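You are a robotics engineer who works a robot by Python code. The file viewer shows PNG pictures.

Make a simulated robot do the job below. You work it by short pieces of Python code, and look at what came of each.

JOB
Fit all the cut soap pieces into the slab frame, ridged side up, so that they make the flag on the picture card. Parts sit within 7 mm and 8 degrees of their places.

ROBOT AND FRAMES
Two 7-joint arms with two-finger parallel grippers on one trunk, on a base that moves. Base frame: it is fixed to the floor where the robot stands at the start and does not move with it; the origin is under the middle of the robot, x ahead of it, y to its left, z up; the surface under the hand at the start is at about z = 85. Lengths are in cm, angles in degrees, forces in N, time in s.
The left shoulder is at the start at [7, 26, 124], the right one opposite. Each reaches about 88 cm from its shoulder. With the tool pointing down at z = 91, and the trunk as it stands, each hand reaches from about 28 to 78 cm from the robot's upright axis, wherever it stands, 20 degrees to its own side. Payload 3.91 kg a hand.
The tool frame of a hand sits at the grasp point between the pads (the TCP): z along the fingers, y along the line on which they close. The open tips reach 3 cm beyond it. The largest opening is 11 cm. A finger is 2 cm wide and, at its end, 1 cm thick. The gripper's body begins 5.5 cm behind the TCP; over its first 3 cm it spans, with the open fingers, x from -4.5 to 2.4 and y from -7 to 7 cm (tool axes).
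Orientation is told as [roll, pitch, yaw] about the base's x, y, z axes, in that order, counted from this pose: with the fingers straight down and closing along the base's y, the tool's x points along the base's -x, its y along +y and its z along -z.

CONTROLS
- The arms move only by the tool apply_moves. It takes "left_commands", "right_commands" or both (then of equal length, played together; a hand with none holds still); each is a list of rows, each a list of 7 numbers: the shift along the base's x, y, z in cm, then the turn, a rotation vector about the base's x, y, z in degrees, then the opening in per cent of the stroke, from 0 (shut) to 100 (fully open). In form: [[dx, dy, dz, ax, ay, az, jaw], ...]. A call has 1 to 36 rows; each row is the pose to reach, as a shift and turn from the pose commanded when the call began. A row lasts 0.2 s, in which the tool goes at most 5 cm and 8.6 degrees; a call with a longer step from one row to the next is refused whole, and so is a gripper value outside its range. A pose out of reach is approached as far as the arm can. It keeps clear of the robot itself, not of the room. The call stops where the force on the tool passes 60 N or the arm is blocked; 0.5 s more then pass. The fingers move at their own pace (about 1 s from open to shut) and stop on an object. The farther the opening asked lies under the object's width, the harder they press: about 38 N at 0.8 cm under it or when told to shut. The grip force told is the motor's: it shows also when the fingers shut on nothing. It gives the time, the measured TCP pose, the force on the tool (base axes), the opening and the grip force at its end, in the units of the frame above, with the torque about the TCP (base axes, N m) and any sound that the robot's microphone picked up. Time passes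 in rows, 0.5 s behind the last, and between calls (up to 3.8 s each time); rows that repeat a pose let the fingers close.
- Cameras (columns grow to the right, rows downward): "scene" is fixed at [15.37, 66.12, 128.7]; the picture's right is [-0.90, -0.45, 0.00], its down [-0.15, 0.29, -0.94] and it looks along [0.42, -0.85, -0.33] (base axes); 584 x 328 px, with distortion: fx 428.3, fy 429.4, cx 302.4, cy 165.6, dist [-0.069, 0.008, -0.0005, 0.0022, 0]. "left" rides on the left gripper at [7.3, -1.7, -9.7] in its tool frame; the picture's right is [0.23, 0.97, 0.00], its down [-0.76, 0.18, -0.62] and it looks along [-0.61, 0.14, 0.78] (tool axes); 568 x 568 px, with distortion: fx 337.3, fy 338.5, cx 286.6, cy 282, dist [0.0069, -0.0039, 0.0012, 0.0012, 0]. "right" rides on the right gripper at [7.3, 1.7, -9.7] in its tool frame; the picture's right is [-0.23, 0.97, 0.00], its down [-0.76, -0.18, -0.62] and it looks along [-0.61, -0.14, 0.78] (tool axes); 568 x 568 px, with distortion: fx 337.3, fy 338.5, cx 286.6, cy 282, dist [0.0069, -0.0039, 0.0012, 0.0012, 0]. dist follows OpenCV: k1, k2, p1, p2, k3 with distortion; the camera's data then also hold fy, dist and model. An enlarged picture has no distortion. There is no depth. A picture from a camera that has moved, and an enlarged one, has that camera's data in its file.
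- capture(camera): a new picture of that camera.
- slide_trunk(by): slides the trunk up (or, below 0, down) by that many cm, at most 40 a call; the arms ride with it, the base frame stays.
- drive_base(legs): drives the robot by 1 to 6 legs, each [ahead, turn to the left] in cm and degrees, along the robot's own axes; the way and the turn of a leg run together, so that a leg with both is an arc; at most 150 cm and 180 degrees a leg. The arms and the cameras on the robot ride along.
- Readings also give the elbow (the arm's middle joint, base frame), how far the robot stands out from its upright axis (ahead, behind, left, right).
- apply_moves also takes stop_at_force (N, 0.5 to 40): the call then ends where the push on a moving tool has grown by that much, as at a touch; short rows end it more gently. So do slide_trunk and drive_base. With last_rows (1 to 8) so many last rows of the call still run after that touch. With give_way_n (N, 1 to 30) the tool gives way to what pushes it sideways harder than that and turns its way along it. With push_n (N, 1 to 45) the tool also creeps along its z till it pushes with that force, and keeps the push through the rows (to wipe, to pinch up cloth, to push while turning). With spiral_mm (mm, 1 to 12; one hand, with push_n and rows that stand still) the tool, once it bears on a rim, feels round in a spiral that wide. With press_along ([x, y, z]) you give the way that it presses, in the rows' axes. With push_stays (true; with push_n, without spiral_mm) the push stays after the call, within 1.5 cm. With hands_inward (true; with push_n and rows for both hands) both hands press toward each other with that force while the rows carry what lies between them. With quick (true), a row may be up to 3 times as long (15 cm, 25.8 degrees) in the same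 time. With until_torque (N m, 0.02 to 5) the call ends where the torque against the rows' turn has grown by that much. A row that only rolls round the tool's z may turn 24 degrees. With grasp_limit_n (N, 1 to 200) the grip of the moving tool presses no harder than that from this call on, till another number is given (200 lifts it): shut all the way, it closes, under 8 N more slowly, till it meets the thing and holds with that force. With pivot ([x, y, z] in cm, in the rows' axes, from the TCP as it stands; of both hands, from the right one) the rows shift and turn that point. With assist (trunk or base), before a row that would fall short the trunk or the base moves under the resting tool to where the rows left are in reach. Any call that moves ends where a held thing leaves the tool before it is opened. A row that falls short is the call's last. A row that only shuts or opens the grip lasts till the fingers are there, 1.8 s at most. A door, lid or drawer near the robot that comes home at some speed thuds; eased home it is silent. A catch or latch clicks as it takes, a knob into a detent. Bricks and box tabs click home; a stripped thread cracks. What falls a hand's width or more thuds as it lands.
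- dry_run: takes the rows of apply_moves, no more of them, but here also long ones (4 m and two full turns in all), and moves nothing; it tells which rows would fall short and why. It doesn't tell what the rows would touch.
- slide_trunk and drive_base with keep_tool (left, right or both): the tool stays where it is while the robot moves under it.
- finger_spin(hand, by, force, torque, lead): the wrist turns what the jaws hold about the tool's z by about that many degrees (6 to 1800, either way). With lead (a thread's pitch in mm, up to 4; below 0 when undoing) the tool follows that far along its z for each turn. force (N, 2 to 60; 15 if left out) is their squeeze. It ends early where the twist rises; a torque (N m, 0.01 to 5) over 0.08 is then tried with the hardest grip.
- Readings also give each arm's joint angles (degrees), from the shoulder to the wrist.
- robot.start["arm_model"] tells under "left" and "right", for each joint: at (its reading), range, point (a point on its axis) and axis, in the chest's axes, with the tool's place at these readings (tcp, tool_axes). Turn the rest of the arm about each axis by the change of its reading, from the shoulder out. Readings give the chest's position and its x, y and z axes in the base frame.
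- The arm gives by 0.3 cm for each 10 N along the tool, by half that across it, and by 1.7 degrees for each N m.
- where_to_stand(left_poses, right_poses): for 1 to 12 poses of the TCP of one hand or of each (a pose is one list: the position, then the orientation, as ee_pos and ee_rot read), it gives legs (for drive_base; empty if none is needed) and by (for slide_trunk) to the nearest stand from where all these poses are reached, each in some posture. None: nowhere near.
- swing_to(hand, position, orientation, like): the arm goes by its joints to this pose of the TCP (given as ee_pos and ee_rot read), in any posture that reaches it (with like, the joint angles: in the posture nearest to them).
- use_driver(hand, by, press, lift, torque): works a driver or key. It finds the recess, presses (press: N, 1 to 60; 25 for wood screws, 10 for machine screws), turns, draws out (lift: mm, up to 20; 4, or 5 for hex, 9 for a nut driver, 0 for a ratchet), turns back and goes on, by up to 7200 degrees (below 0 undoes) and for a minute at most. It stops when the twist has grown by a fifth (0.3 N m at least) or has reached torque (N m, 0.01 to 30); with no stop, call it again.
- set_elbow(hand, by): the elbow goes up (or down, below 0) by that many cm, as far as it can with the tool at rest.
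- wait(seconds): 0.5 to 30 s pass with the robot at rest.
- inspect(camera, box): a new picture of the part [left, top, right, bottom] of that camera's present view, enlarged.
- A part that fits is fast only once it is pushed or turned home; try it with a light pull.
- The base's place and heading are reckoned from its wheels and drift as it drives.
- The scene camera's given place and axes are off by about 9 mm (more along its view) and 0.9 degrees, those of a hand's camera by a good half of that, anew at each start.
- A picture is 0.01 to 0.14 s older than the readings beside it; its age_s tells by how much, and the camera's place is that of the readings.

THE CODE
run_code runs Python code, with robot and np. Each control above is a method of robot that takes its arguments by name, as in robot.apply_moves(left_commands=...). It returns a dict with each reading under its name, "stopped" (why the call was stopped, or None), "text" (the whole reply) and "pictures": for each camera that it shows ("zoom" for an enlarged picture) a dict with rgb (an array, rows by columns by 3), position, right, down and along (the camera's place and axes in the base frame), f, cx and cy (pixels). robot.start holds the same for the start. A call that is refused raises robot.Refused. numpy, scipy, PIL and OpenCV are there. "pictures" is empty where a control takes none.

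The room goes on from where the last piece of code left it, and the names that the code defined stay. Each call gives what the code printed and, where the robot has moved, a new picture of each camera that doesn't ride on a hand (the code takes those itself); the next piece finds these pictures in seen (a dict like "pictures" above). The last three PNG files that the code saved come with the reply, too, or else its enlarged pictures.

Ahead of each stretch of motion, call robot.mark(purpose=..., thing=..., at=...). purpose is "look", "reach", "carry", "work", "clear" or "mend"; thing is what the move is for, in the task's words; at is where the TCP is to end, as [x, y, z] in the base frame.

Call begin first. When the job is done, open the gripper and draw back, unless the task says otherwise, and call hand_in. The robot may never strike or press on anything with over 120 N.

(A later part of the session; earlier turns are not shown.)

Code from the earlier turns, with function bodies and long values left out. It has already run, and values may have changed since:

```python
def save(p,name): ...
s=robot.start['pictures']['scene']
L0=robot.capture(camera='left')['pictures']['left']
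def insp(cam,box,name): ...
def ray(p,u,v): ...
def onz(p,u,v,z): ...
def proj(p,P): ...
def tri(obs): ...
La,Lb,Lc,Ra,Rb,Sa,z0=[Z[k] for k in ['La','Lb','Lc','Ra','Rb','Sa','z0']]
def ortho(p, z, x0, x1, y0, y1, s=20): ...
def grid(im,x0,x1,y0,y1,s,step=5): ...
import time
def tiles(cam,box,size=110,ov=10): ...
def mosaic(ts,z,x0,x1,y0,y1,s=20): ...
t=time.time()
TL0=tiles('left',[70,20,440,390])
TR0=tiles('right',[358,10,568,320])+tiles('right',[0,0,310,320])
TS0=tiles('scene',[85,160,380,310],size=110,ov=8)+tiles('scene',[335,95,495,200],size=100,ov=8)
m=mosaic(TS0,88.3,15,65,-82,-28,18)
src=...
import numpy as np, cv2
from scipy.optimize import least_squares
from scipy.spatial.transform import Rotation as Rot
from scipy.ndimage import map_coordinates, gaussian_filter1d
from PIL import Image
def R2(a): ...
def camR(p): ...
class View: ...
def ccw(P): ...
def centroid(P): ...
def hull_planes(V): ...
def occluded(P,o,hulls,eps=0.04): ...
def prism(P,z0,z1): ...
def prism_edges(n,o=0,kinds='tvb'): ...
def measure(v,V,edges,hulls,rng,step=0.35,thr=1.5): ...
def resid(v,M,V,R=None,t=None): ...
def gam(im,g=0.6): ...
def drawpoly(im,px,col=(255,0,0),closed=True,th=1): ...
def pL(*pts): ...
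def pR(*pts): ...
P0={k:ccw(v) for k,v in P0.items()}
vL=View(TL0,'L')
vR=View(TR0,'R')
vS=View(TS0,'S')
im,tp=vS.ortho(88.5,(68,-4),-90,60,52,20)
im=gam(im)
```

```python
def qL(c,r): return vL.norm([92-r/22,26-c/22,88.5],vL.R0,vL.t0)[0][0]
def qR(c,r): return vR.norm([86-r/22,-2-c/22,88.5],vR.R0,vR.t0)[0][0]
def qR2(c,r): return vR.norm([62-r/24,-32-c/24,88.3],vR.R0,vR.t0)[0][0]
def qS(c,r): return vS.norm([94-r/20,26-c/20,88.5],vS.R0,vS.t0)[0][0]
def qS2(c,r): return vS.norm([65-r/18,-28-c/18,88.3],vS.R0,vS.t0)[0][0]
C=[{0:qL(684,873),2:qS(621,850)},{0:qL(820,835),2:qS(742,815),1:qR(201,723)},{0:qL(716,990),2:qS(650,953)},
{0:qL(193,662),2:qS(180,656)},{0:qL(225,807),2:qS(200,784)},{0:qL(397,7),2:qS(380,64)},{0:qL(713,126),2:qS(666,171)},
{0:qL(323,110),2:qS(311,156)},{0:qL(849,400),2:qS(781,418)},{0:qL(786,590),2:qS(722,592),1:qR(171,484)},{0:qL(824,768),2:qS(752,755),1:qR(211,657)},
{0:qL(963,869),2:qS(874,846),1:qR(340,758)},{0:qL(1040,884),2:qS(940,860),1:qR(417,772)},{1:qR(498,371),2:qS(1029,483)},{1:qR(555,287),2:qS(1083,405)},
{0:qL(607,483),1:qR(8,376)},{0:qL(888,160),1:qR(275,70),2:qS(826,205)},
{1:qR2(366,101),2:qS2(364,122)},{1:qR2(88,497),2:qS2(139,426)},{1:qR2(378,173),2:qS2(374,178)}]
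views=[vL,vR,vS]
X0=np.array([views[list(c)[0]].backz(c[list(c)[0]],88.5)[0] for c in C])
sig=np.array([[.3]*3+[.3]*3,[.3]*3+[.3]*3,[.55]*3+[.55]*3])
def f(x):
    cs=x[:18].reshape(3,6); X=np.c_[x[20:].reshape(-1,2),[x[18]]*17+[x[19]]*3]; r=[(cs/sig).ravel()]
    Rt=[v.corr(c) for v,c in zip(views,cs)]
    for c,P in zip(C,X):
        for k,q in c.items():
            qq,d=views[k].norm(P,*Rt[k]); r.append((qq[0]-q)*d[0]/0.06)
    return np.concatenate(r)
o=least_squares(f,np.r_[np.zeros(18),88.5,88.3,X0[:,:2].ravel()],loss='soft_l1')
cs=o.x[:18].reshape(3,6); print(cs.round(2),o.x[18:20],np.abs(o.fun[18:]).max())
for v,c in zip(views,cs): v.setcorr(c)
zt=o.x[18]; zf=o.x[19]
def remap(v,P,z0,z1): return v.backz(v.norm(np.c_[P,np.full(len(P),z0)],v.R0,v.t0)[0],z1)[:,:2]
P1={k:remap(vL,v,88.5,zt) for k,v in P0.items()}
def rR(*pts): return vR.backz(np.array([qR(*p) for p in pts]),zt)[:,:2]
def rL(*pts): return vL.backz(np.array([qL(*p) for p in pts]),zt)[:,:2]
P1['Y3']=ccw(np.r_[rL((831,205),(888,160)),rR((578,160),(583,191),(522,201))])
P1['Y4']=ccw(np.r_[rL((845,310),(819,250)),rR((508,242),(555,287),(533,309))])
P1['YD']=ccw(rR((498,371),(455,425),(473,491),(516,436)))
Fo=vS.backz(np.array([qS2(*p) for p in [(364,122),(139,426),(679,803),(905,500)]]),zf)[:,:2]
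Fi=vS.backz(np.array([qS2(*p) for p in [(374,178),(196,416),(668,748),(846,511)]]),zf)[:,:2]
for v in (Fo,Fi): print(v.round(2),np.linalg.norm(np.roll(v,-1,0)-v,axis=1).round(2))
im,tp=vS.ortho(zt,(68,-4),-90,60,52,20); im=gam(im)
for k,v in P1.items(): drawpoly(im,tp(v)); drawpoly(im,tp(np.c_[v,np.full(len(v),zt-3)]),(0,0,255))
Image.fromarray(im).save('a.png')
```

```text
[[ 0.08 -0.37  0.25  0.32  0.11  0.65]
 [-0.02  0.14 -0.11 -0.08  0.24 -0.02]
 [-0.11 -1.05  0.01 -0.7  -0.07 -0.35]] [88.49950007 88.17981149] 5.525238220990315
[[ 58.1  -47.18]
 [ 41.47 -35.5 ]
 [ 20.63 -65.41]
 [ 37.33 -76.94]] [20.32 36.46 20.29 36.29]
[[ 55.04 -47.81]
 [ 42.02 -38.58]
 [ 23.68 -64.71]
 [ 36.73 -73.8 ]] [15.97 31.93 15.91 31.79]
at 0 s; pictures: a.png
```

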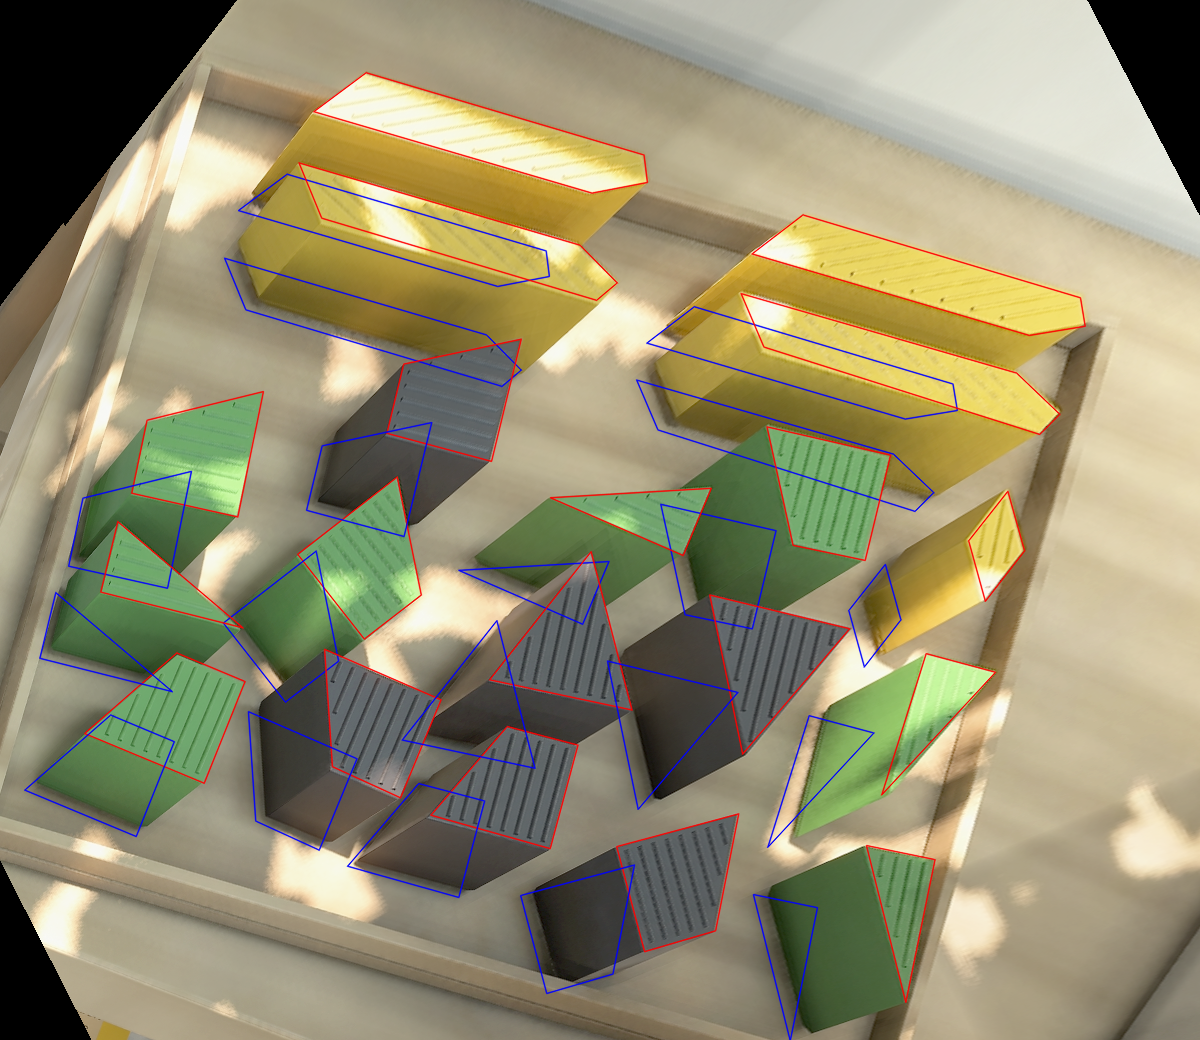

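```python
def inset(P,d):
    n=len(P); e=np.roll(P,-1,0)-P; e/=np.linalg.norm(e,axis=1)[:,None]; N=np.c_[e[:,1],-e[:,0]]
    c=(N*P).sum(1)-d
    return np.array([np.linalg.solve(np.array([N[i-1],N[i]]),[c[i-1],c[i]]) for i in range(n)])
names=list(P1)
# finger masks
vL.masks=[np.array([qL(*p) for p in [(930,530),(935,695),(1040,695),(1130,545),(1300,500),(1300,-100),(1180,-30),(1075,210),(1000,370)]]),np.array([qL(*p) for p in [(-20,400),(98,540),(98,700),(-20,700)]])]
vR.masks=[np.array([qR(*p) for p in [(-100,100),(0,220),(130,385),(230,505),(300,525),(385,640),(460,640),(460,480),(250,10),(200,-100)]])]
def frameV(fp):
    cx,cy,a,W,H,w,zf,zfl,zb=fp
    r=lambda W,H:np.array([[-W,-H],[W,-H],[W,H],[-W,H]])/2@R2(a).T+[cx,cy]
    return np.r_[prism(r(W,H),zfl,zf),prism(r(W+2*w,H+2*w),zb,zf)]
def frameH(fp):
    cx,cy,a,W,H,w,zf,zfl,zb=fp; out=[]
    for x0,x1,y0,y1 in [(-W/2-w,-W/2,-H/2-w,H/2+w),(W/2,W/2+w,-H/2-w,H/2+w),(-W/2-w,W/2+w,-H/2-w,-H/2),(-W/2-w,W/2+w,H/2,H/2+w)]:
        out.append(hull_planes(prism(np.array([[x0,y0],[x1,y0],[x1,y1],[x0,y1]])@R2(a).T+[cx,cy],zb,zf)))
    return out
FE=prism_edges(4,0)+prism_edges(4,8)
def build(x):
    zt,h,dr=x[18:21]; fp=x[21:30]; o=30; Vs=[];E=[];k=0;Ps={}
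    for n in names:
        m=len(P1[n]); P=x[o:o+2*m].reshape(m,2); o+=2*m; Ps[n]=P
        Vs.append(np.r_[np.c_[P,np.full(m,zt)],np.c_[inset(P,dr),np.full(m,zt-h)]]); E+=prism_edges(m,k); k+=2*m
    E+=[(a+k,b+k,c) for a,b,c in FE]
    return np.concatenate(Vs+[frameV(fp)]),E,Vs,Ps
c=Fi.mean(0); a=np.degrees(np.arctan2(*(Fi[2]-Fi[1])[::-1]))
x=np.r_[cs.ravel(),zt,2.75,0.05,c,a,31.9,15.95,2.2,zf,zf-1.9,zf-3.1,np.concatenate([P1[n].ravel() for n in names])]
for rng in [0.3,0.2,0.12,0.08]:
    V,E,Vs,Ps=build(x); hs=[hull_planes(v) for v in Vs]+frameH(x[21:30])
    for v,c in zip(views,x[:18].reshape(3,6)): v.setcorr(c)
    Ms=[measure(v,V,E,hs,rng) for v in views]
    def f(x):
        V=build(x)[0]; cs=x[:18].reshape(3,6)
        return np.concatenate([(cs/sig).ravel()]+[resid(v,M,V,*v.corr(c))/0.02 for v,M,c in zip(views,Ms,cs)])
    o=least_squares(f,x,loss='soft_l1',max_nfev=12); x=o.x
    print(rng,[len(M) for M in Ms],np.median(np.abs(o.fun))*.02,x[18:30].round(3))
print(x[:18].reshape(3,6).round(2))
V,E,Vs,Ps=build(x)
for k,v in Ps.items(): print(k,centroid(v).round(1),np.linalg.norm(np.roll(v,-1,0)-v,axis=1).round(2))
x_init=x.copy()
z=robot.inspect(camera='scene',box=[290,200,340,245])['pictures']['zoom']; save(z,'a.png')
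z=robot.inspect(camera='scene',box=[180,250,240,300])['pictures']['zoom']; save(z,'b.png')
```

```text
0.3 [1691, 1144, 2521] 0.009938765180292497 [ 8.84260e+01  2.59200e+00  2.20000e-02  3.93840e+01 -5.63110e+01
 -1.25069e+02  3.20590e+01  1.60680e+01  2.17000e+00  8.81020e+01
  8.63640e+01  8.53390e+01]
0.2 [1707, 1148, 2551] 0.007601283438941542 [ 8.82510e+01  2.59400e+00  1.90000e-02  3.95720e+01 -5.68250e+01
 -1.24875e+02  3.22160e+01  1.61530e+01  2.18100e+00  8.79450e+01
  8.63780e+01  8.51820e+01]
0.12 [1709, 1152, 2568] 0.00735154425719489 [ 8.81650e+01  2.59600e+00  2.00000e-02  3.96550e+01 -5.69590e+01
 -1.24903e+02  3.22910e+01  1.61840e+01  2.18600e+00  8.78610e+01
  8.62940e+01  8.50930e+01]
0.08 [1704, 1149, 2560] 0.007505878754685269 [ 8.81590e+01  2.59500e+00  2.00000e-02  3.96510e+01 -5.69710e+01
 -1.24891e+02  3.23000e+01  1.61850e+01  2.18600e+00  8.78590e+01
  8.62910e+01  8.50900e+01]
[[ 0.01 -0.44  0.35  0.3  -0.05  0.36]
 [ 0.01  0.19 -0.11 -0.42 -0.21 -0.4 ]
 [ 0.03 -0.92 -0.18 -0.68 -0.21 -0.44]]
Y1 [87.6  1.6] [14.53  2.97  1.44 14.61  3.25]
Y2 [82.6  3. ] [14.58  1.33  2.75 14.93  3.28]
Y3 [ 80.6 -20.5] [ 2.97  1.41 14.64  3.28 14.57]
Y4 [ 76.2 -19.2] [ 1.43  2.96 14.55  3.26 14.63]
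YD [ 67.1 -24.2] [3.23 3.2  3.29 3.21]
Gq1 [71.5 16. ] [5.42 6.43 6.03 3.75]
Gq2 [58.3 17.2] [6.41 5.44 3.68 6.09]
Gq3 [66.1  7.5] [6.42 5.44 3.72 6.08]
Gq4 [ 69.8 -15.7] [6.09 3.72 5.45 6.44]
Gt1 [65.2 18.2] [7.35 8.21 3.65]
Gt2 [68.7 -6.6] [3.63 8.21 7.35]
Gt3 [ 59.  -21.3] [8.21 3.66 7.35]
Gt4 [ 49.1 -19.5] [7.34 3.63 8.2 ]
Kq1 [74.3  3.1] [5.41 6.45 6.06 3.74]
Kq2 [58.   7.1] [3.66 5.41 6.42 6.07]
Kq3 [54.7  0.1] [6.42 5.37 3.63 6.09]
Kq4 [50.2 -8.2] [3.69 6.08 6.42 5.45]
Kt1 [61.9 -2.8] [8.25 7.36 8.27]
Kt2 [ 61.3 -12.8] [8.27 7.42 8.29]
at 0 s; pictures: a.png, b.png
```

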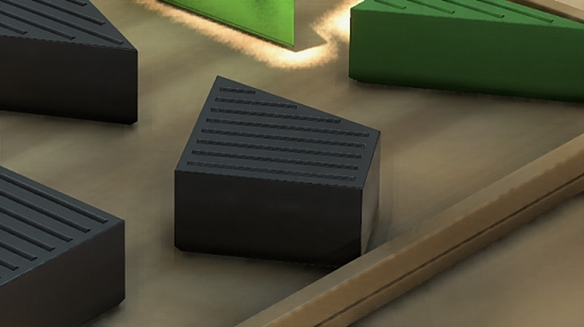

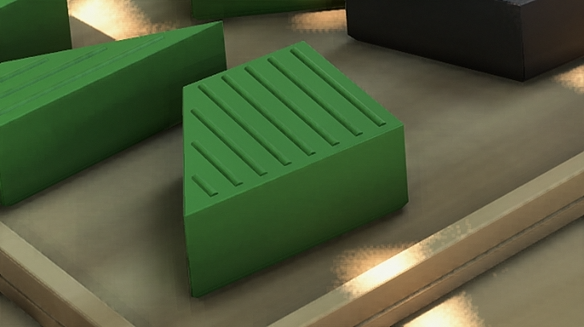

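```python
print('beaker',tri([(s,3,283),(L0,383,362)]))
for z in (0,60,70,75):
    print(z,[onz(L0,u,v,z).round(0) for u,v in [(568,95),(475,195),(568,52),(440,178)]],[onz(s,u,v,z).round(0) for u,v in [(57,255),(103,327),(0,270)]])
print('table front',[onz(L0,u,v,85.1).round(1) for u,v in [(484,208),(240,0)]],[onz(s,u,v,85.1).round(1) for u,v in [(505,167),(215,325),(70,209)]])
print('card',[tri([(Rb,a,b),(Sa,c,d)]) for a,b,c,d in [(267,373,136,196)]], [onz(Sa,u,v,85.4).round(1) for u,v in [(136,196),(262,158),(60,178)]])
print('card centre',tri([(Rb,78,431),(Sa,183,122)]))
poses=[[87.6,1.6,91,0,0,0],[71.5,16,91,0,0,0],[49,-19.5,91,0,0,0],[50,-8,91,0,0,0],[28,-66,91,0,0,0],[38,-71,91,0,0,0],[50,-47,91,0,0,0]]
r=robot.where_to_stand(right_poses=poses); print(r['text'])
z=robot.inspect(camera='left',box=[330,0,568,238])['pictures']['zoom']; save(z,'a.png')
z=robot.inspect(camera='scene',box=[0,180,260,328])['pictures']['zoom']; save(z,'b.png')
z=robot.inspect(camera='scene',box=[324,150,584,328])['pictures']['zoom']; save(z,'c.png')
```

```text
beaker (array([94.13, 32.49, 82.24]), [0.9, 0.9])
0 [array([38., 96.,  0.]), array([78., 85.,  0.]), array([28., 87.,  0.]), array([74., 68.,  0.])] [array([239., -60.,   0.]), array([163., -30.,   0.]), array([253., -34.,   0.])]
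60 [array([38., 50., 60.]), array([60., 45., 60.]), array([33., 45., 60.]), array([58., 35., 60.])] [array([135.,  -1.,  60.]), array([94., 15., 60.]), array([142.,  13.,  60.])]
70 [array([38., 43., 70.]), array([57., 38., 70.]), array([33., 38., 70.]), array([55., 30., 70.])] [array([117.,   8.,  70.]), array([83., 22., 70.]), array([124.,  20.,  70.])]
75 [array([38., 39., 75.]), array([55., 34., 75.]), array([34., 35., 75.]), array([54., 27., 75.])] [array([109.,  13.,  75.]), array([77., 26., 75.]), array([114.,  24.,  75.])]
table front [array([53.5, 29.9, 85.1]), array([38.5, -7.9, 85.1])] [array([ 14.3, -73.7,  85.1]), array([50.6, 25. , 85.1]), array([108.2,   7.9,  85.1])]
card [(array([ 55.22, -57.9 ,  87.  ]), [0.24, 0.24])] [array([ 57.1, -62.8,  85.4]), array([ 47.2, -86.5,  85.4]), array([ 68.2, -65.6,  85.4])]
card centre (array([ 53.78, -70.55,  93.26]), [0.17, 0.17])
legs: None
by: None
at 0 s; pictures: scene, a.png, b.png, c.png
```

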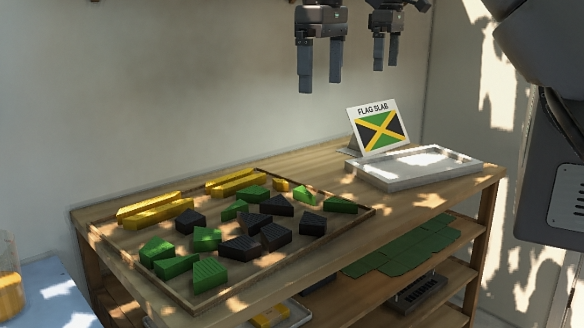

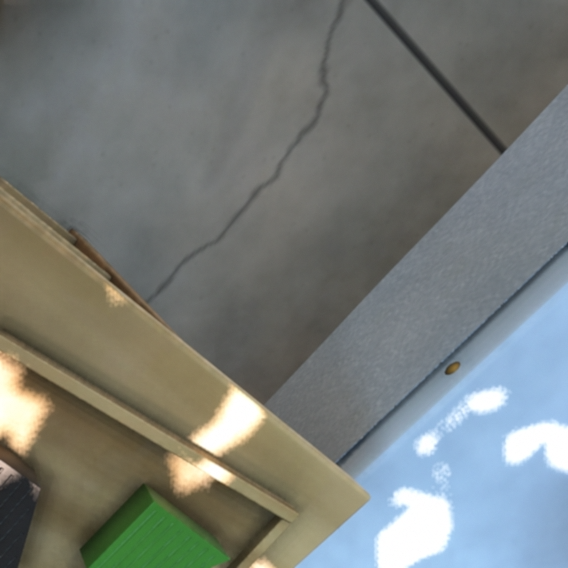

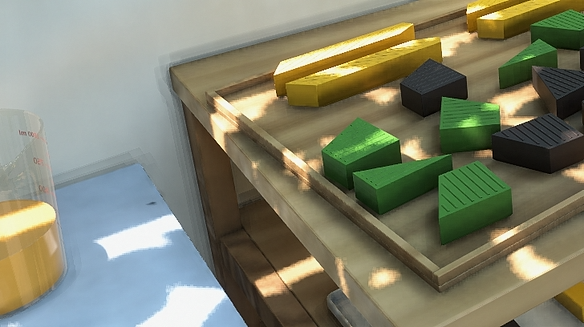

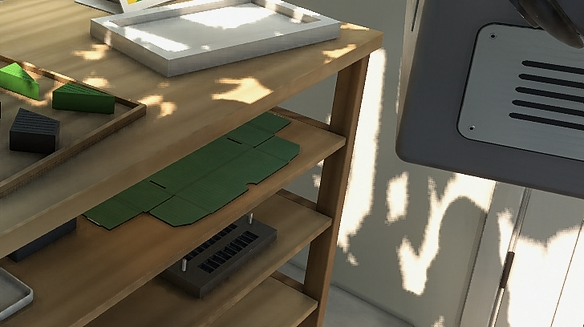

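```python
src2=r'''
D0=np.diag([-1.,1,-1])
def rpy2R(r): return Rot.from_euler('xyz',r,degrees=True).as_matrix()@D0
def R2rpy(R): return Rot.from_matrix(R@D0).as_euler('xyz',degrees=True)
def rodr(a,t):
    K=np.array([[0,-a[2],a[1]],[a[2],0,-a[0]],[-a[1],a[0],0]]); return np.eye(3)+np.sin(t)*K+(1-np.cos(t))*K@K
class Arm:
    def __init__(s,m):
        s.q0=np.array(m['at']);s.rg=np.array(m['range']);s.p=np.array(m['point']);s.a=np.array(m['axis']);s.a/=np.linalg.norm(s.a,axis=1)[:,None]
        s.tcp=np.array(m['tcp']);s.Rt=np.array(m['tool_axes']).T
    def fk(s,q):
        R=np.eye(3);t=np.zeros(3);P=[];A=[]
        for i in range(7):
            P.append(R@s.p[i]+t);A.append(R@s.a[i])
            Ri=rodr(s.a[i],np.radians(q[i]-s.q0[i])); t=t+R@(s.p[i]-Ri@s.p[i]); R=R@Ri
        return R@s.tcp+t,R@s.Rt,np.array(P),np.array(A)
    def ik(s,p,R,q,it=60,center=0.0):
        q=np.array(q,float); mid=s.rg.mean(1); hw=(s.rg[:,1]-s.rg[:,0])/2
        for k in range(it):
            pp,RR,P,A=s.fk(q); e=np.r_[p-pp,20*Rot.from_matrix(R@RR.T).as_rotvec()]
            J=np.r_[np.cross(A,pp-P).T,20*A.T]
            Ji=J.T@np.linalg.inv(J@J.T+1.0*np.eye(6)); dq=Ji@e
            if center and k<it-10:
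                g=-((q-mid)/hw)**7; dq+=center*(np.eye(7)-Ji@J)@g
            elif np.linalg.norm(e)<0.02: break
            dq*=min(1,0.3/max(np.abs(dq).max(),1e-9))
            q=np.clip(q+np.degrees(dq),s.rg[:,0],s.rg[:,1])
        pp,RR,P,A=s.fk(q); e=np.r_[p-pp,20*Rot.from_matrix(R@RR.T).as_rotvec()]
        return q,np.linalg.norm(e),P[3]
'''
open('kin.py','w').write(src2); exec(src2)
AR=Arm(robot.start['arm_model']['right']); AL=Arm(robot.start['arm_model']['left'])
print(robot.start['arm_model']['left']['range'])
def lin(d,rv,jaw,n):
    return [list(np.array(d)*k/n)+list(np.array(rv)*k/n)+[jaw] for k in range(1,n+1)]
for d,rv in [([-20,42,-2],[0,0,-80]),([-20,42,-2],[0,0,0]),([-20,42,-2],[0,0,-45])]:
    r=robot.dry_run(left_commands=lin(d,rv,100,14)); print(r['text'])
print(r.keys())
```

```text
[[-66.0, 170.0], [-23.0, 147.0], [-147.0, 147.0], [2.0, 144.0], [-84.0, 84.0], [-115.0, 115.0], [-172.0, 172.0]]
left hand would fall short: row 4, 5, 6, 7, 8, 9, 10, 11, 12, 13, 14 (row 4: joint 3, 7 at its end (1 is at the shoulder); short by 2.9 cm and 5.0 degrees; the last pose is in reach with the trunk moved by -5.0 cm; with assist the robot looks for a place from which the rows are in reach)
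left hand would fall short: row 10, 11, 12, 13, 14 (row 10: joint 4, 7 at its end (1 is at the shoulder); short by 1.3 cm and 0.0 degrees; the last pose is in reach with the trunk moved by -5.0 cm; with assist the robot looks for a place from which the rows are in reach)
left hand would fall short: row 5, 6, 7, 8, 9, 10, 11, 12, 13, 14 (row 5: joint 3, 7 at its end (1 is at the shoulder); short by 1.8 cm and 2.0 degrees; the last pose is in reach with the trunk moved by -5.0 cm; with assist the robot looks for a place from which the rows are in reach)
dict_keys(['stopped', 'text', 'left hand would fall short', 'pictures'])
at 0 s; pictures: scene
```

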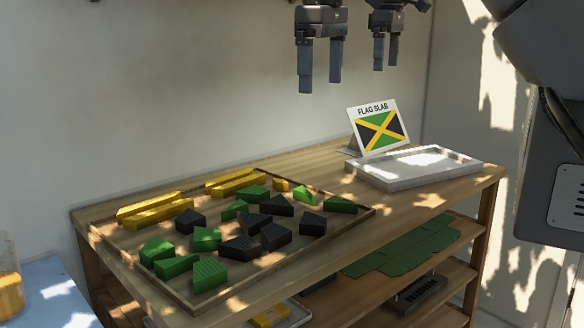

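```python
for d,rv in [([-20,42,-8],[0,0,20]),([-22,42,-10],[0,0,10]),([-24,44,-10],[0,0,30]),([-20,42,-10],[0,0,45]),([-22,40,-12],[0,0,15])]:
    r=robot.dry_run(left_commands=lin(d,rv,100,14)); print(d,rv,r['text'])
```

```text
[-20, 42, -8] [0, 0, 20] left hand would fall short: row 9, 10, 11, 12, 13, 14 (row 9: joint 3, 4 at its end (1 is at the shoulder); short by 0.7 cm and 1.0 degrees; the last pose is in reach with the trunk moved by -10.0 cm; with assist the robot looks for a place from which the rows are in reach)
[-22, 42, -10] [0, 0, 10] left hand would fall short: row 9, 10, 11, 12, 13, 14 (row 9: joint 3, 4 at its end (1 is at the shoulder); short by 3.5 cm and 1.0 degrees; the last pose is in reach with the trunk moved by -15.0 cm; with assist the robot looks for a place from which the rows are in reach)
[-24, 44, -10] [0, 0, 30] left hand would fall short: row 8, 9, 10, 11, 12, 13, 14 (row 8: joint 3, 4 at its end (1 is at the shoulder); short by 2.1 cm and 1.0 degrees; the last pose is in reach with the trunk moved by -15.0 cm; with assist the robot looks for a place from which the rows are in reach)
[-20, 42, -10] [0, 0, 45] left hand would fall short: row 9, 10, 11, 12, 13, 14 (row 9: joint 3, 4 at its end (1 is at the shoulder); short by 1.6 cm and 1.0 degrees; the last pose is in reach with the trunk moved by -15.0 cm; with assist the robot looks for a place from which the rows are in reach)
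[-22, 40, -12] [0, 0, 15] left hand would fall short: row 8, 9, 10, 11, 12, 13, 14 (row 8: joint 4 at its end (1 is at the shoulder); short by 0.7 cm and 0.0 degrees; the last pose is in reach with the trunk moved by -20.0 cm; with assist the robot looks for a place from which the rows are in reach)
at 0 s; pictures: scene
```

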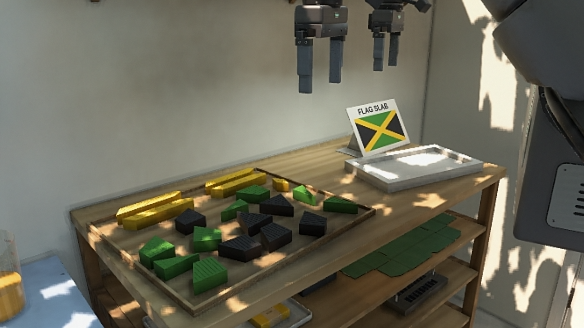

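```python
def bez(pts,t):
    pts=[np.array(p,float) for p in pts]
    while len(pts)>1: pts=[a*(1-t)+b*t for a,b in zip(pts[:-1],pts[1:])]
    return pts[0]
def ease(t): return 0.5*t+0.5*(3*t*t-2*t**3)
for mid,d,rv in [([-8,26,-2],[-19,45,-4],[0,8,10]),([-8,26,-2],[-18,43,-4],[0,0,15]),([-8,26,0],[-19,45,-1],[0,8,25])]:
    n=15; rows=[list(bez([[0,0,0],mid,d],ease(k/n)))+list(np.array(rv)*ease(k/n))+[100] for k in range(1,n+1)]
    r=robot.dry_run(left_commands=rows); print(d,rv,r['text'])
```

```text
[-19, 45, -4] [0, 8, 10] left hand would fall short: row 10, 11, 12, 13, 14, 15 (row 10: joint 5, 7 at its end (1 is at the shoulder); short by 3.9 cm and 1.0 degrees; another posture of the arm reaches the last pose; with assist the robot looks for a place from which the rows are in reach)
[-18, 43, -4] [0, 0, 15] left hand would fall short: row 11, 12, 13, 14, 15 (row 11: joint 4, 7 at its end (1 is at the shoulder); short by 0.8 cm and 0.0 degrees; another posture of the arm reaches the last pose; with assist the robot looks for a place from which the rows are in reach)
[-19, 45, -1] [0, 8, 25] left hand would fall short: row 12, 13, 14, 15 (row 12: joint 5, 7 at its end (1 is at the shoulder); short by 3.3 cm and 2.0 degrees; another posture of the arm reaches the last pose; with assist the robot looks for a place from which the rows are in reach)
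at 0 s; pictures: scene
```

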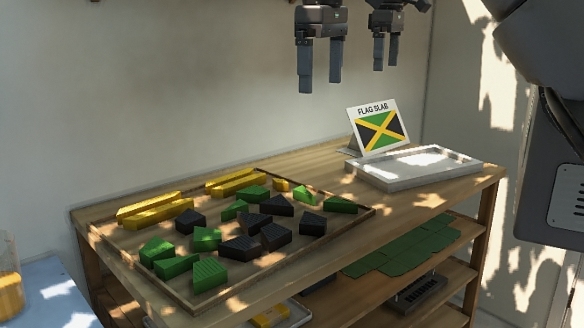

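```python
for mid,d,e in [([-6,20,-1],[-15,35,-3],[0,12,35]),([-6,20,-1],[-15,35,-3],[-12,12,45]),([-8,24,-1],[-18,42,-3],[-15,10,55]),([-5,16,-1],[-13,28,-3],[0,15,20]),([-8,24,-1],[-18,42,-3],[0,0,50])]:
    rv=Rot.from_euler('xyz',e,degrees=True).as_rotvec(degrees=True)
    n=14; rows=[list(bez([[0,0,0],mid,d],ease(k/n)))+list(np.array(rv)*ease(k/n))+[100] for k in range(1,n+1)]
    r=robot.dry_run(left_commands=rows); print(d,e,r['text'])
    Rt=rpy2R(e); c=np.array([45.63,-1.33,120.33])+d+Rt@[7.3,-1.7,-9.7]
    cam=dict(L0); cam.update(position=c,right=Rt@[.23,.97,0],down=Rt@[-.76,.18,-.62],along=Rt@[-.61,.14,.78])
    print(proj(cam,[[28,28,25],[28,0,25],[28,-28,25],[20,20,25],[0,28,25]]).round().tolist())
```

```text
[-15, 35, -3] [0, 12, 35] every row is in reach
[[264.0, 109.0], [184.0, 12.0], [82.0, -111.0], [265.0, 59.0], [345.0, 24.0]]
[-15, 35, -3] [-12, 12, 45] every row is in reach
[[335.0, 127.0], [286.0, 20.0], [227.0, -108.0], [349.0, 81.0], [437.0, 65.0]]
[-18, 42, -3] [-15, 10, 55] left hand would fall short: row 12, 13, 14 (row 12: joint 1, 4 at its end (1 is at the shoulder); short by 1.9 cm and 3.0 degrees; another posture of the arm reaches the last pose; with assist the robot looks for a place from which the rows are in reach)
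[[342.0, 96.0], [312.0, -31.0], [273.0, -189.0], [365.0, 49.0], [457.0, 50.0]]
[-13, 28, -3] [0, 15, 20] every row is in reach
[[280.0, 139.0], [190.0, 76.0], [83.0, 1.0], [271.0, 94.0], [338.0, 39.0]]
[-18, 42, -3] [0, 0, 50] left hand would fall short: row 11, 12, 13, 14 (row 11: joint 1, 3, 4 at its end (1 is at the shoulder); short by 0.7 cm and 1.0 degrees; another posture of the arm reaches the last pose; with assist the robot looks for a place from which the rows are in reach)
[[261.0, -7.0], [187.0, -184.0], [83.0, -416.0], [275.0, -75.0], [379.0, -88.0]]
at 0 s; pictures: scene
```

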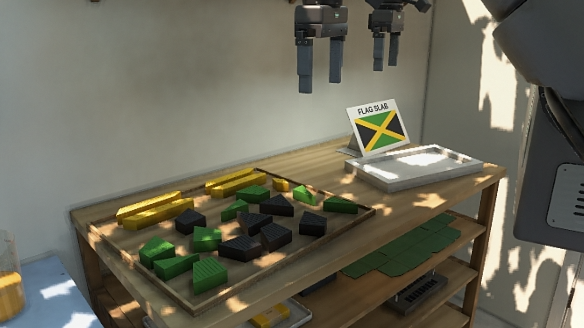

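```python
mid,d,e=[-6,20,-1],[-15,35,-3],[-8,13,40]
rv=Rot.from_euler('xyz',e,degrees=True).as_rotvec(degrees=True)
n=12; rows=[list(bez([[0,0,0],mid,d],ease(k/n)))+list(np.array(rv)*ease(k/n))+[100] for k in range(1,n+1)]
r=robot.dry_run(left_commands=rows); print(r['text'])
if 'every row' in r['text']:
    robot.mark(purpose='clear',thing='left hand, out of the way of the tray',at=[30.6,33.7,117.3])
    r=robot.apply_moves(left_commands=rows); print(r['text'])
    L1=robot.capture(camera='left')['pictures']['left']; save(L1,'L1.png')
```

```text
every row is in reach
time: 3.0
left_ee_pos: [30.74, 33.59, 117.25]
left_ee_rot: [-8.0, 12.9, 39.8]
left_ft_force: [-0.6, 0.2, 0.3]
left_torque: [0.02, 0.0, 0.01]
left_opening: 10.99
left_finger_force: 0.1
left_joint angles: [154.6, 65.1, -122.6, 140.8, -73.3, 45.2, -150.2]
left_elbow: [16.33, 59.42, 139.91]
right_ee_pos: [44.85, -36.49, 119.87]
right_ee_rot: [-0.1, 0.1, 0.0]
right_ft_force: [0.0, 0.4, 0.1]
right_torque: [0.02, -0.04, -0.05]
right_opening: 10.98
right_finger_force: 0.0
right_joint angles: [-25.3, 142.1, 33.4, 114.0, -64.2, 39.1, 150.4]
right_elbow: [22.79, -48.04, 151.16]
left joints allow a turn about the tool's z of: [20.0, -320.0]
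trunk travel left (down, up): [-75.0, 19.0]
robot x, y, heading: [0.2, -0.16, -0.3]
stands out: [50.2, 28.4, 66.4, 56.1]
chest position: [-0.01, -0.09, 123.93]
chest axes: [[1.0, 0.0, -0.0004], [0.0, 1.0, 0.0003], [0.0004, -0.0003, 1.0]]
at 3 s; pictures: scene, L1.png
```

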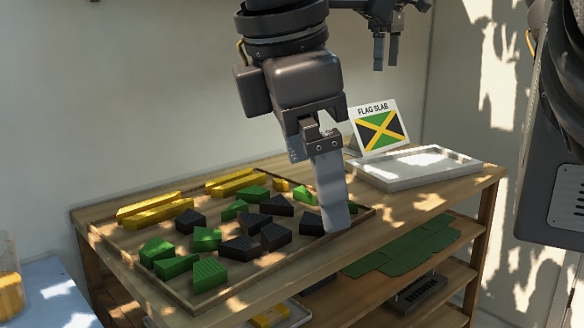

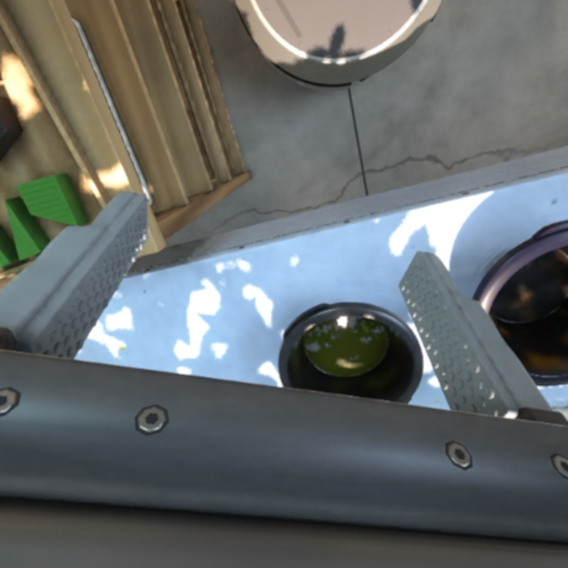

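```python
for z in (5,15,25,35):
    print(z,[np.hypot(*onz(L1,u,v,z)[:2]).round(1) for u,v in [(238,8),(268,58),(300,78),(345,85),(400,58),(440,8)]])
print('leg foot',onz(L1,250,175,0).round(1),onz(L1,250,175,0)[:2]@[.935,-.354])
print('bench',[onz(L1,u,v,75).round(1) for u,v in [(568,168),(350,222),(130,275)]])
print('pots',onz(L1,350,355,88).round(),onz(L1,560,300,92).round())
z=robot.inspect(camera='scene',box=[270,120,400,240])['pictures']['zoom']; save(z,'a.png')
z=robot.inspect(camera='right',box=[400,160,520,280])['pictures']['zoom']; save(z,'b.png'); RF1=z
z=robot.inspect(camera='right',box=[80,215,200,335])['pictures']['zoom']; save(z,'c.png'); RF2=z
```

```text
5 [np.float64(29.9), np.float64(28.5), np.float64(27.4), np.float64(27.7), np.float64(28.6), np.float64(30.7)]
15 [np.float64(28.8), np.float64(28.8), np.float64(28.3), np.float64(28.7), np.float64(28.5), np.float64(29.0)]
25 [np.float64(28.1), np.float64(29.2), np.float64(29.3), np.float64(29.6), np.float64(28.6), np.float64(27.6)]
35 [np.float64(27.7), np.float64(29.9), np.float64(30.3), np.float64(30.6), np.float64(28.9), np.float64(26.7)]
leg foot [55.3 28.6  0. ] 41.62347425479244
bench [array([ 0.9, 54.9, 75. ]), array([30.1, 44.4, 75. ]), array([67.4, 30.5, 75. ])]
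pots [39. 57. 88.] [14. 61. 92.]
at 3 s; pictures: a.png, b.png, c.png
```

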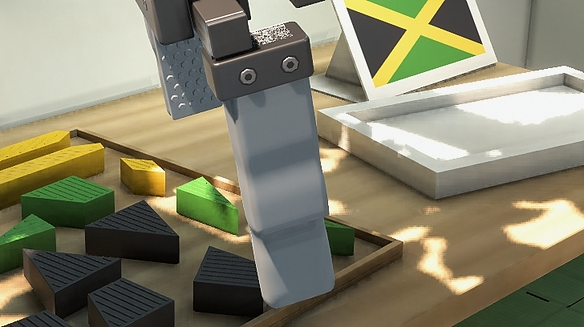

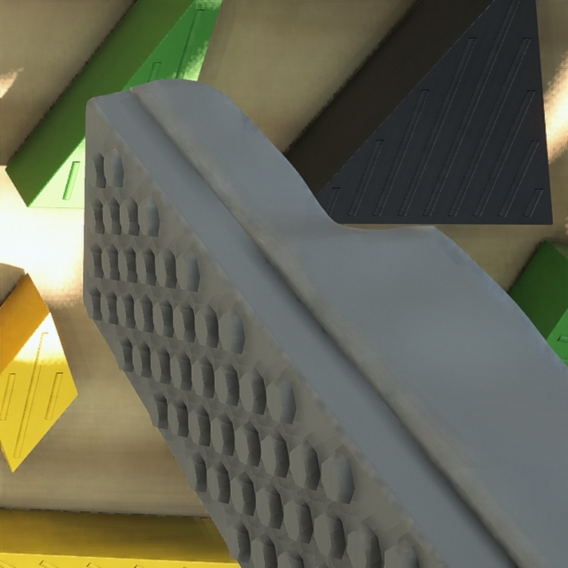

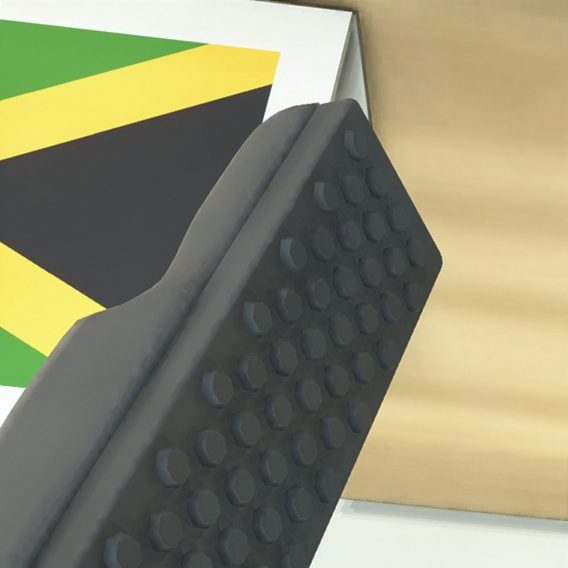

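```python
Rr=rpy2R(robot.start['right_ee_rot']); pr=np.array(robot.start['right_ee_pos'])
for z,pts,yy in [(RF1,[(88,98),(85,315),(130,90)],5.49),(RF2,[(355,98),(441,262)],-5.49)]:
    for u,v in pts:
        o,d=ray(z,u,v); o=Rr.T@(o-pr); d=Rr.T@d; print('tip',(o+d*(yy-o[1])/d[1]).round(2))
# canonical shapes in flag coords (first quadrant), gaps
FW,FH=32.30,16.185
def slots(gw=0.05,gi=0.07,FW=FW,FH=FH):
    yb=FH/2-gw; xb=FW/2-gw; a=gi/2
    Q={'Gq':[(a,yb-6.43),(a+5.44,yb-3.71),(a+5.44,yb),(a,yb)],
       'Gt':[(a+5.44+gi,yb-3.665),(a+5.44+gi+7.34,yb),(a+5.44+gi,yb)],
       'Kq':[(xb-5.42,a),(xb,a),(xb,a+6.415),(xb-5.42,a+3.70)]}
    xc,yc=FW/2-0.07,FH/2-0.05
    u=np.array([2,1])/5**.5
    A=np.array([xc-2.96,yc]);B=np.array([xc,yc-1.43])
    Q['Y']=[B-u*14.56,B,(xc,yc),A,A-u*14.61]
    S={}
    for k,P in Q.items():
        for sx in (1,-1):
            for sy in (1,-1): S[(k,sx,sy)]=np.array(P)*[sx,sy]
    for sx in (1,-1): S[('Kt',sx,0)]=np.array([(xb-5.42-gi-7.39,0),(xb-5.42-gi,-3.695),(xb-5.42-gi,3.695)])*[sx,1]
    S[('YD',0,0)]=np.array([(2.89,0),(0,1.445),(-2.89,0),(0,-1.445)])
    return S
SL=slots()
print(SL[('Y',1,1)].round(2))
def rigid(A,B):
    a,b=A.mean(0),B.mean(0); H=(A-a).T@(B-b); th=np.degrees(np.arctan2(H[0,1]-H[1,0],H[0,0]+H[1,1]))
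    t=b-R2(th)@a; return th,t,np.abs(A@R2(th).T+t-B).max()
def match(P,S):
    best=None
    if len(P)!=len(S): return (0,None,99)
    S=ccw(S)
    for k in range(len(P)):
        r=rigid(S,np.roll(P,k,0))
        if best is None or r[2]<best[2]: best=r
    return best
opts={}
for n in names:
    opts[n]=[(k,)+match(Ps[n],S) for k,S in SL.items() if k[0]==n.rstrip('1234') and match(Ps[n],S)[2]<0.4]
    print(n,[(k,round(th,1),round(e,2)) for k,th,t,e in opts[n]])
```

```text
tip [1.08 5.49 3.16]
tip [-1.03  5.49  3.18]
tip [1.57 5.49 2.13]
tip [ 1.4  -5.49  2.68]
tip [-0.43 -5.49  2.61]
[[ 3.06  0.1 ]
 [16.08  6.61]
 [16.08  8.04]
 [13.12  8.04]
 [ 0.05  1.51]]
Y1 [(('Y', 1, -1), np.float64(-79.4), np.float64(0.06)), (('Y', -1, 1), np.float64(100.6), np.float64(0.06))]
Y2 [(('Y', 1, 1), np.float64(-133.0), np.float64(0.3)), (('Y', -1, -1), np.float64(47.0), np.float64(0.3))]
Y3 [(('Y', 1, -1), np.float64(-79.4), np.float64(0.04)), (('Y', -1, 1), np.float64(100.6), np.float64(0.04))]
Y4 [(('Y', 1, 1), np.float64(-132.6), np.float64(0.08)), (('Y', -1, -1), np.float64(47.4), np.float64(0.08))]
YD [(('YD', 0, 0), np.float64(-11.3), np.float64(0.05))]
Gq1 [(('Gq', 1, 1), np.float64(78.2), np.float64(0.03)), (('Gq', -1, -1), np.float64(-101.8), np.float64(0.03))]
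Gq2 [(('Gq', 1, -1), np.float64(-22.7), np.float64(0.01)), (('Gq', -1, 1), np.float64(157.3), np.float64(0.01))]
Gq3 [(('Gq', 1, -1), np.float64(-141.7), np.float64(0.0)), (('Gq', -1, 1), np.float64(38.3), np.float64(0.0))]
Gq4 [(('Gq', 1, 1), np.float64(165.6), np.float64(0.02)), (('Gq', -1, -1), np.float64(-14.4), np.float64(0.02))]
Gt1 [(('Gt', 1, -1), np.float64(-104.6), np.float64(0.01)), (('Gt', -1, 1), np.float64(75.4), np.float64(0.01))]
Gt2 [(('Gt', 1, 1), np.float64(67.3), np.float64(0.01)), (('Gt', -1, -1), np.float64(-112.7), np.float64(0.01))]
Gt3 [(('Gt', 1, -1), np.float64(165.9), np.float64(0.0)), (('Gt', -1, 1), np.float64(-14.1), np.float64(0.0))]
Gt4 [(('Gt', 1, 1), np.float64(169.0), np.float64(0.02)), (('Gt', -1, -1), np.float64(-11.0), np.float64(0.02))]
Kq1 [(('Kq', 1, 1), np.float64(-104.3), np.float64(0.02)), (('Kq', -1, -1), np.float64(75.7), np.float64(0.02))]
Kq2 [(('Kq', 1, 1), np.float64(-22.8), np.float64(0.03)), (('Kq', -1, -1), np.float64(157.2), np.float64(0.03))]
Kq3 [(('Kq', 1, -1), np.float64(165.4), np.float64(0.04)), (('Kq', -1, 1), np.float64(-14.6), np.float64(0.04))]
Kq4 [(('Kq', 1, -1), np.float64(15.5), np.float64(0.01)), (('Kq', -1, 1), np.float64(-164.5), np.float64(0.01))]
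Kt1 [(('Kt', 1, 0), np.float64(168.3), np.float64(0.02)), (('Kt', -1, 0), np.float64(-11.7), np.float64(0.02))]
Kt2 [(('Kt', 1, 0), np.float64(-13.1), np.float64(0.02)), (('Kt', -1, 0), np.float64(166.9), np.float64(0.02))]
at 3 s; pictures: none, as the robot has not moved
```

```python
def unit(a): return np.array([np.cos(np.radians(a)),np.sin(np.radians(a))])
def grasps(key,S=None):
    # list of (centre, closing angle, width, label) in flag coords
    k,sx,sy=key; P=(S or SL)[key]; out=[]
    def edge_vertex(a,b,c,lab):
        e=(b-a)/np.linalg.norm(b-a); f=a+e*((c-a)@e); d=c-f
        return ((c+f)/2,np.degrees(np.arctan2(d[1],d[0])),np.linalg.norm(d),lab)
    if k=='Gq': out.append((np.array([(P[0,0]+P[1,0])/2,P[2,1]-sy*2.2]),0,5.44,'par'))
    if k=='Kq': out.append((np.array([(P[0,0]+P[1,0])/2,P[0,1]+sy*2.2]),0,5.42,'par'))
    if k=='Gt': out.append(edge_vertex(P[0],P[1],P[2],'hv'))
    if k=='Kt':
        out.append(edge_vertex(P[1],P[2],P[0],'base')); out.append(edge_vertex(P[0],P[1],P[2],'s1')); out.append(edge_vertex(P[0],P[2],P[1],'s2'))
    if k=='Y': out.append((centroid(P),np.degrees(np.arctan2(2*sy,-sx)),2.6,'par'))
    if k=='YD': out+= [(np.zeros(2),np.degrees(np.arctan2(2,s_)),2.6,'d%d'%s_) for s_ in (1,-1)]
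    return out
def seg_d(p,a,b):
    t=np.clip((p-a)@(b-a)/((b-a)@(b-a)),0,1); return np.linalg.norm(p-a-t*(b-a))
def pdist(A,B):
    A,B=ccw(A),ccw(B); sep=-1e9
    for P,Q in ((A,B),(B,A)):
        e=np.roll(P,-1,0)-P; N=np.c_[e[:,1],-e[:,0]]/np.linalg.norm(e,axis=1)[:,None]
        sep=max(sep,max(((Q-p)@n).min() for p,n in zip(P,N)))
    if sep<=0: return sep
    return min(seg_d(p,Q[i],Q[(i+1)%len(Q)]) for P,Q in ((A,B),(B,A)) for p in P for i in range(len(Q)))
def fingers(c,ang,op,th=1.0):
    return [np.array([[s*op/2,-1.05],[s*(op/2+th),-1.05],[s*(op/2+th),1.05],[s*op/2,1.05]])@R2(ang).T+c for s in (1,-1)]
pickpts=[]
for n in names:
    key,th,t,e=opts[n][0]
    for c,a,w,lab in grasps(key):
        cw=R2(th)@c+t
        ds=sorted((min(pdist(F,Ps[m]) for F in fingers(cw,a+th,w+1.0)),m) for m in names if m!=n)
        print(n,lab,cw.round(1),round((a+th+90)%180-90),round(w,2),[(round(d,2),m) for d,m in ds[:2]])
    pickpts.append(cw)
fp=x_init[21:30]
placepts=[R2(fp[2])@grasps(k)[0][0]+fp[:2] for k in SL]
un=np.array([-.354,-.935]); vn=np.array([.935,-.354])
def best_margin(p):
    # tool down at p (chest frame): best joint margin over elbow postures (joints 1-6)
    best=(-99,None,None)
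    yaw=np.degrees(np.arctan2(p[1]+26,p[0]-7))
    for q in ([-25,142,33,114,-64,39,0],[20,90,30,90,-60,50,0],[40,50,20,90,-30,60,0]):
        q=np.array(q,float)
        for yw in (yaw+120,):
            qq,e,el=AR.ik(p,rpy2R([0,0,yw]),q,it=70,center=0.6)
            m=np.minimum(qq-AR.rg[:,0],AR.rg[:,1]-qq)[:6].min() if e<0.1 else -e
            if m>best[0]: best=(m,qq,el)
    return best
for p in ([27,-26,-33],[27,-26,-27],[25,-36,-30],[65,-26,-33],[60,-50,-33],[0,-83,-33],[-15,-78,-33],[-10,-60,-33],[-25,-70,-33]):
    m,qq,el=best_margin(np.array(p,float)); print(p,round(m,1),qq.round(),el.round())
```

```text
Y1 par [87.6  1.6] -16 2.6 [(np.float64(1.12), 'Y2'), (np.float64(7.41), 'Kq1')]
Y2 par [82.6  3. ] -16 2.6 [(np.float64(1.15), 'Y1'), (np.float64(2.74), 'Kq1')]
Y3 par [ 80.6 -20.5] -16 2.6 [(np.float64(0.51), 'Y4'), (np.float64(6.39), 'Gq4')]
Y4 par [ 76.2 -19.2] -16 2.6 [(np.float64(0.51), 'Y3'), (np.float64(1.77), 'Gq4')]
YD d1 [ 67.1 -24.2] 52 2.6 [(np.float64(3.26), 'Gq4'), (np.float64(4.03), 'Y4')]
YD d-1 [ 67.1 -24.2] -75 2.6 [(np.float64(3.3), 'Gq4'), (np.float64(3.9), 'Y4')]
Gq1 par [71.1 16.3] 78 5.44 [(np.float64(2.64), 'Gt1'), (np.float64(2.99), 'Gq3')]
Gq2 par [58.4 16.7] -23 5.44 [(np.float64(0.63), 'Gt1'), (np.float64(4.45), 'Kq2')]
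Gq3 par [65.7  7.6] 38 5.44 [(np.float64(1.5), 'Kq2'), (np.float64(2.96), 'Gq1')]
Gq4 par [ 69.5 -16. ] -14 5.44 [(np.float64(1.81), 'Y4'), (np.float64(1.94), 'Kt2')]
Gt1 hv [65.8 19.8] -41 3.28 [(np.float64(0.45), 'Gq1'), (np.float64(3.65), 'Gq2')]
Gt2 hv [68.3 -8.3] 4 3.28 [(np.float64(0.63), 'Kt2'), (np.float64(3.16), 'Kt1')]
Gt3 hv [ 60.6 -21.9] 49 3.28 [(np.float64(2.18), 'Kt2'), (np.float64(3.02), 'YD')]
Gt4 hv [ 50.8 -19.6] -74 3.28 [(np.float64(3.26), 'Gt3'), (np.float64(5.44), 'Kq4')]
Kq1 par [74.   3.4] 76 5.42 [(np.float64(2.78), 'Gt2'), (np.float64(3.41), 'Gq3')]
Kq2 par [57.6  6.8] -23 5.42 [(np.float64(1.19), 'Gq3'), (np.float64(2.81), 'Kq3')]
Kq3 par [54.9 -0.3] -15 5.42 [(np.float64(0.61), 'Kt1'), (np.float64(3.99), 'Kq2')]
Kq4 par [49.8 -7.9] 15 5.42 [(np.float64(3.4), 'Kq3'), (np.float64(4.56), 'Kt2')]
Kt1 base [63.1 -3. ] -12 7.39 [(np.float64(0.06), 'Gt2'), (np.float64(0.65), 'Kq3')]
Kt1 s1 [60.8 -3.3] 52 6.61 [(np.float64(2.61), 'Kq3'), (np.float64(3.37), 'Kt2')]
Kt1 s2 [61.1 -1.8] -75 6.61 [(np.float64(1.05), 'Kq2'), (np.float64(1.65), 'Kq3')]
Kt2 base [ 60.1 -12.5] -13 7.39 [(np.float64(1.49), 'Kq4'), (np.float64(1.96), 'Gq4')]
Kt2 s1 [ 62.5 -12.3] 50 6.61 [(np.float64(0.83), 'Gt2'), (np.float64(3.51), 'Kt1')]
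Kt2 s2 [ 62.1 -13.7] -76 6.61 [(np.float64(2.12), 'Gt3'), (np.float64(2.12), 'Gq4')]
[27, -26, -33] -12.0 [-66. 147.  35. 144. -50. -30.  77.] [ 38. -45.  11.]
[27, -26, -27] -12.0 [-62. 147.  44. 144. -55. -17.  83.] [ 37. -45.  13.]
[25, -36, -30] -8.5 [-53. 133.  11. 144. -41. -26.  76.] [ 30. -53.  14.]
[65, -26, -33] 14.3 [  93.   18. -116.   57.  -70.   16.   11.] [ 44. -35.   0.]
[60, -50, -33] -6.5 [-66. 147.  17.  69. -32.  34.  39.] [ 38. -46.  10.]
[0, -83, -33] 33.5 [  52.  114. -112.   70.  -37.   31.   36.] [ -4. -62.   7.]
[-15, -78, -33] 15.0 [  77.  132. -118.   68.  -58.   21.   23.] [-16. -56.   4.]
[-10, -60, -33] 14.1 [  41.  133. -132.  119.   -7.    2.   59.] [-11. -55.  17.]
[-25, -70, -33] 8.9 [ 89. 101. 107.  70.  75.   6. 104.] [ -3. -63.  -1.]
at 3 s; pictures: none, as the robot has not moved
```

```python
from scipy.optimize import minimize
rs=np.random.RandomState(0)
def margin(p,starts):
    best=(-99,None)
    def eq(x):
        pp,RR,P,A=AR.fk(np.r_[x[:6]*50,0]); return np.r_[(pp-p)/10,RR[:2,2]*2]
    def ineq(x):
        q=x[:6]*50; return np.r_[q-AR.rg[:6,0],AR.rg[:6,1]-q]/50-x[6]
    for q in starts:
        o=minimize(lambda x:-x[6],np.r_[np.array(q[:6])/50,0],jac=lambda x:-np.eye(7)[6],constraints=[{'type':'eq','fun':eq},{'type':'ineq','fun':ineq}],method='SLSQP',options={'maxiter':40,'ftol':1e-3})
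        if np.abs(eq(o.x)).max()<0.01 and AR.fk(np.r_[o.x[:6]*50,0])[1][2,2]<0 and o.x[6]*50>best[0]: best=(o.x[6]*50,o.x[:6]*50)
    return best
starts=[[-25,142,33,114,-64,39],[60,60,-60,100,-40,40],[90,30,-90,70,-60,20],[30,100,-70,90,-20,60]]
t=time.time()
for ang in (30,0,-45,-90,-115):
    for rad in (20,26,45,58,64):
        p=np.r_[np.array([7,-26])+rad*unit(ang),-33]
        m,q=margin(p,starts)
        print(ang,rad,round(m),None if q is None else (q.round().tolist(),AR.fk(np.r_[q,0])[2][3].round().tolist()))
print(time.time()-t)
```

```text
30 20 -11 ([62.0, 22.0, -128.0, 155.0, 78.0, -126.0], [38.0, -38.0, -19.0])
30 26 2 ([98.0, 7.0, -120.0, 142.0, -66.0, -17.0], [45.0, -28.0, 3.0])
30 45 24 ([100.0, 1.0, -119.0, 101.0, -60.0, 4.0], [45.0, -24.0, 5.0])
30 58 11 ([91.0, -12.0, -111.0, 56.0, -73.0, 13.0], [43.0, -15.0, -0.0])
30 64 -4 ([94.0, -27.0, -151.0, 37.0, -44.0, 49.0], [40.0, -7.0, -0.0])
0 20 -8 ([105.0, 24.0, -144.0, 152.0, -51.0, -32.0], [42.0, -40.0, 7.0])
0 26 2 ([99.0, 37.0, -124.0, 142.0, -66.0, -17.0], [39.0, -46.0, 3.0])
0 45 23 ([101.0, 31.0, -124.0, 101.0, -61.0, 4.0], [40.0, -43.0, 5.0])
0 58 21 ([96.0, 17.0, -126.0, 60.0, -63.0, 21.0], [44.0, -34.0, 2.0])
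0 64 0 ([89.0, 1.0, -147.0, 23.0, -57.0, 50.0], [45.0, -25.0, -3.0])
-45 20 -9 ([119.0, 72.0, -156.0, 153.0, -62.0, -29.0], [20.0, -62.0, 4.0])
-45 26 1 ([122.0, 83.0, -146.0, 143.0, -72.0, -17.0], [14.0, -63.0, 1.0])
-45 45 21 ([-45.0, 121.0, -1.0, 104.0, -37.0, 10.0], [23.0, -59.0, 11.0])
-45 58 18 ([99.0, 62.0, -129.0, 59.0, -66.0, 19.0], [27.0, -58.0, 1.0])
-45 64 2 ([86.0, 44.0, -145.0, 19.0, -59.0, 52.0], [35.0, -51.0, -4.0])
-90 20 -7 ([15.0, 115.0, -96.0, 151.0, -13.0, -36.0], [3.0, -62.0, 12.0])
-90 26 3 ([48.0, 122.0, -104.0, 141.0, -38.0, -20.0], [-7.0, -60.0, 11.0])
-90 45 28 ([1.0, 119.0, -90.0, 105.0, -1.0, 14.0], [7.0, -61.0, 15.0])
-90 58 39 ([47.0, 108.0, -100.0, 66.0, -45.0, 30.0], [0.0, -63.0, 5.0])
-90 64 46 ([0.0, 99.0, -90.0, 48.0, -0.0, 51.0], [7.0, -64.0, 3.0])
-115 20 -70 ([131.0, 111.0, -217.0, 170.0, -154.0, -87.0], [-3.0, -61.0, -12.0])
-115 26 3 ([21.0, 119.0, -134.0, 141.0, 20.0, -21.0], [-1.0, -60.0, 15.0])
-115 45 16 ([45.0, 131.0, -131.0, 105.0, -11.0, 13.0], [-11.0, -56.0, 15.0])
-115 58 18 ([69.0, 129.0, -129.0, 67.0, -40.0, 32.0], [-14.0, -57.0, 6.0])
-115 64 2 ([84.0, 118.0, -145.0, 34.0, -48.0, 49.0], [-9.0, -60.0, -1.0])
5.297624111175537
at 3 s; pictures: none, as the robot has not moved
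```

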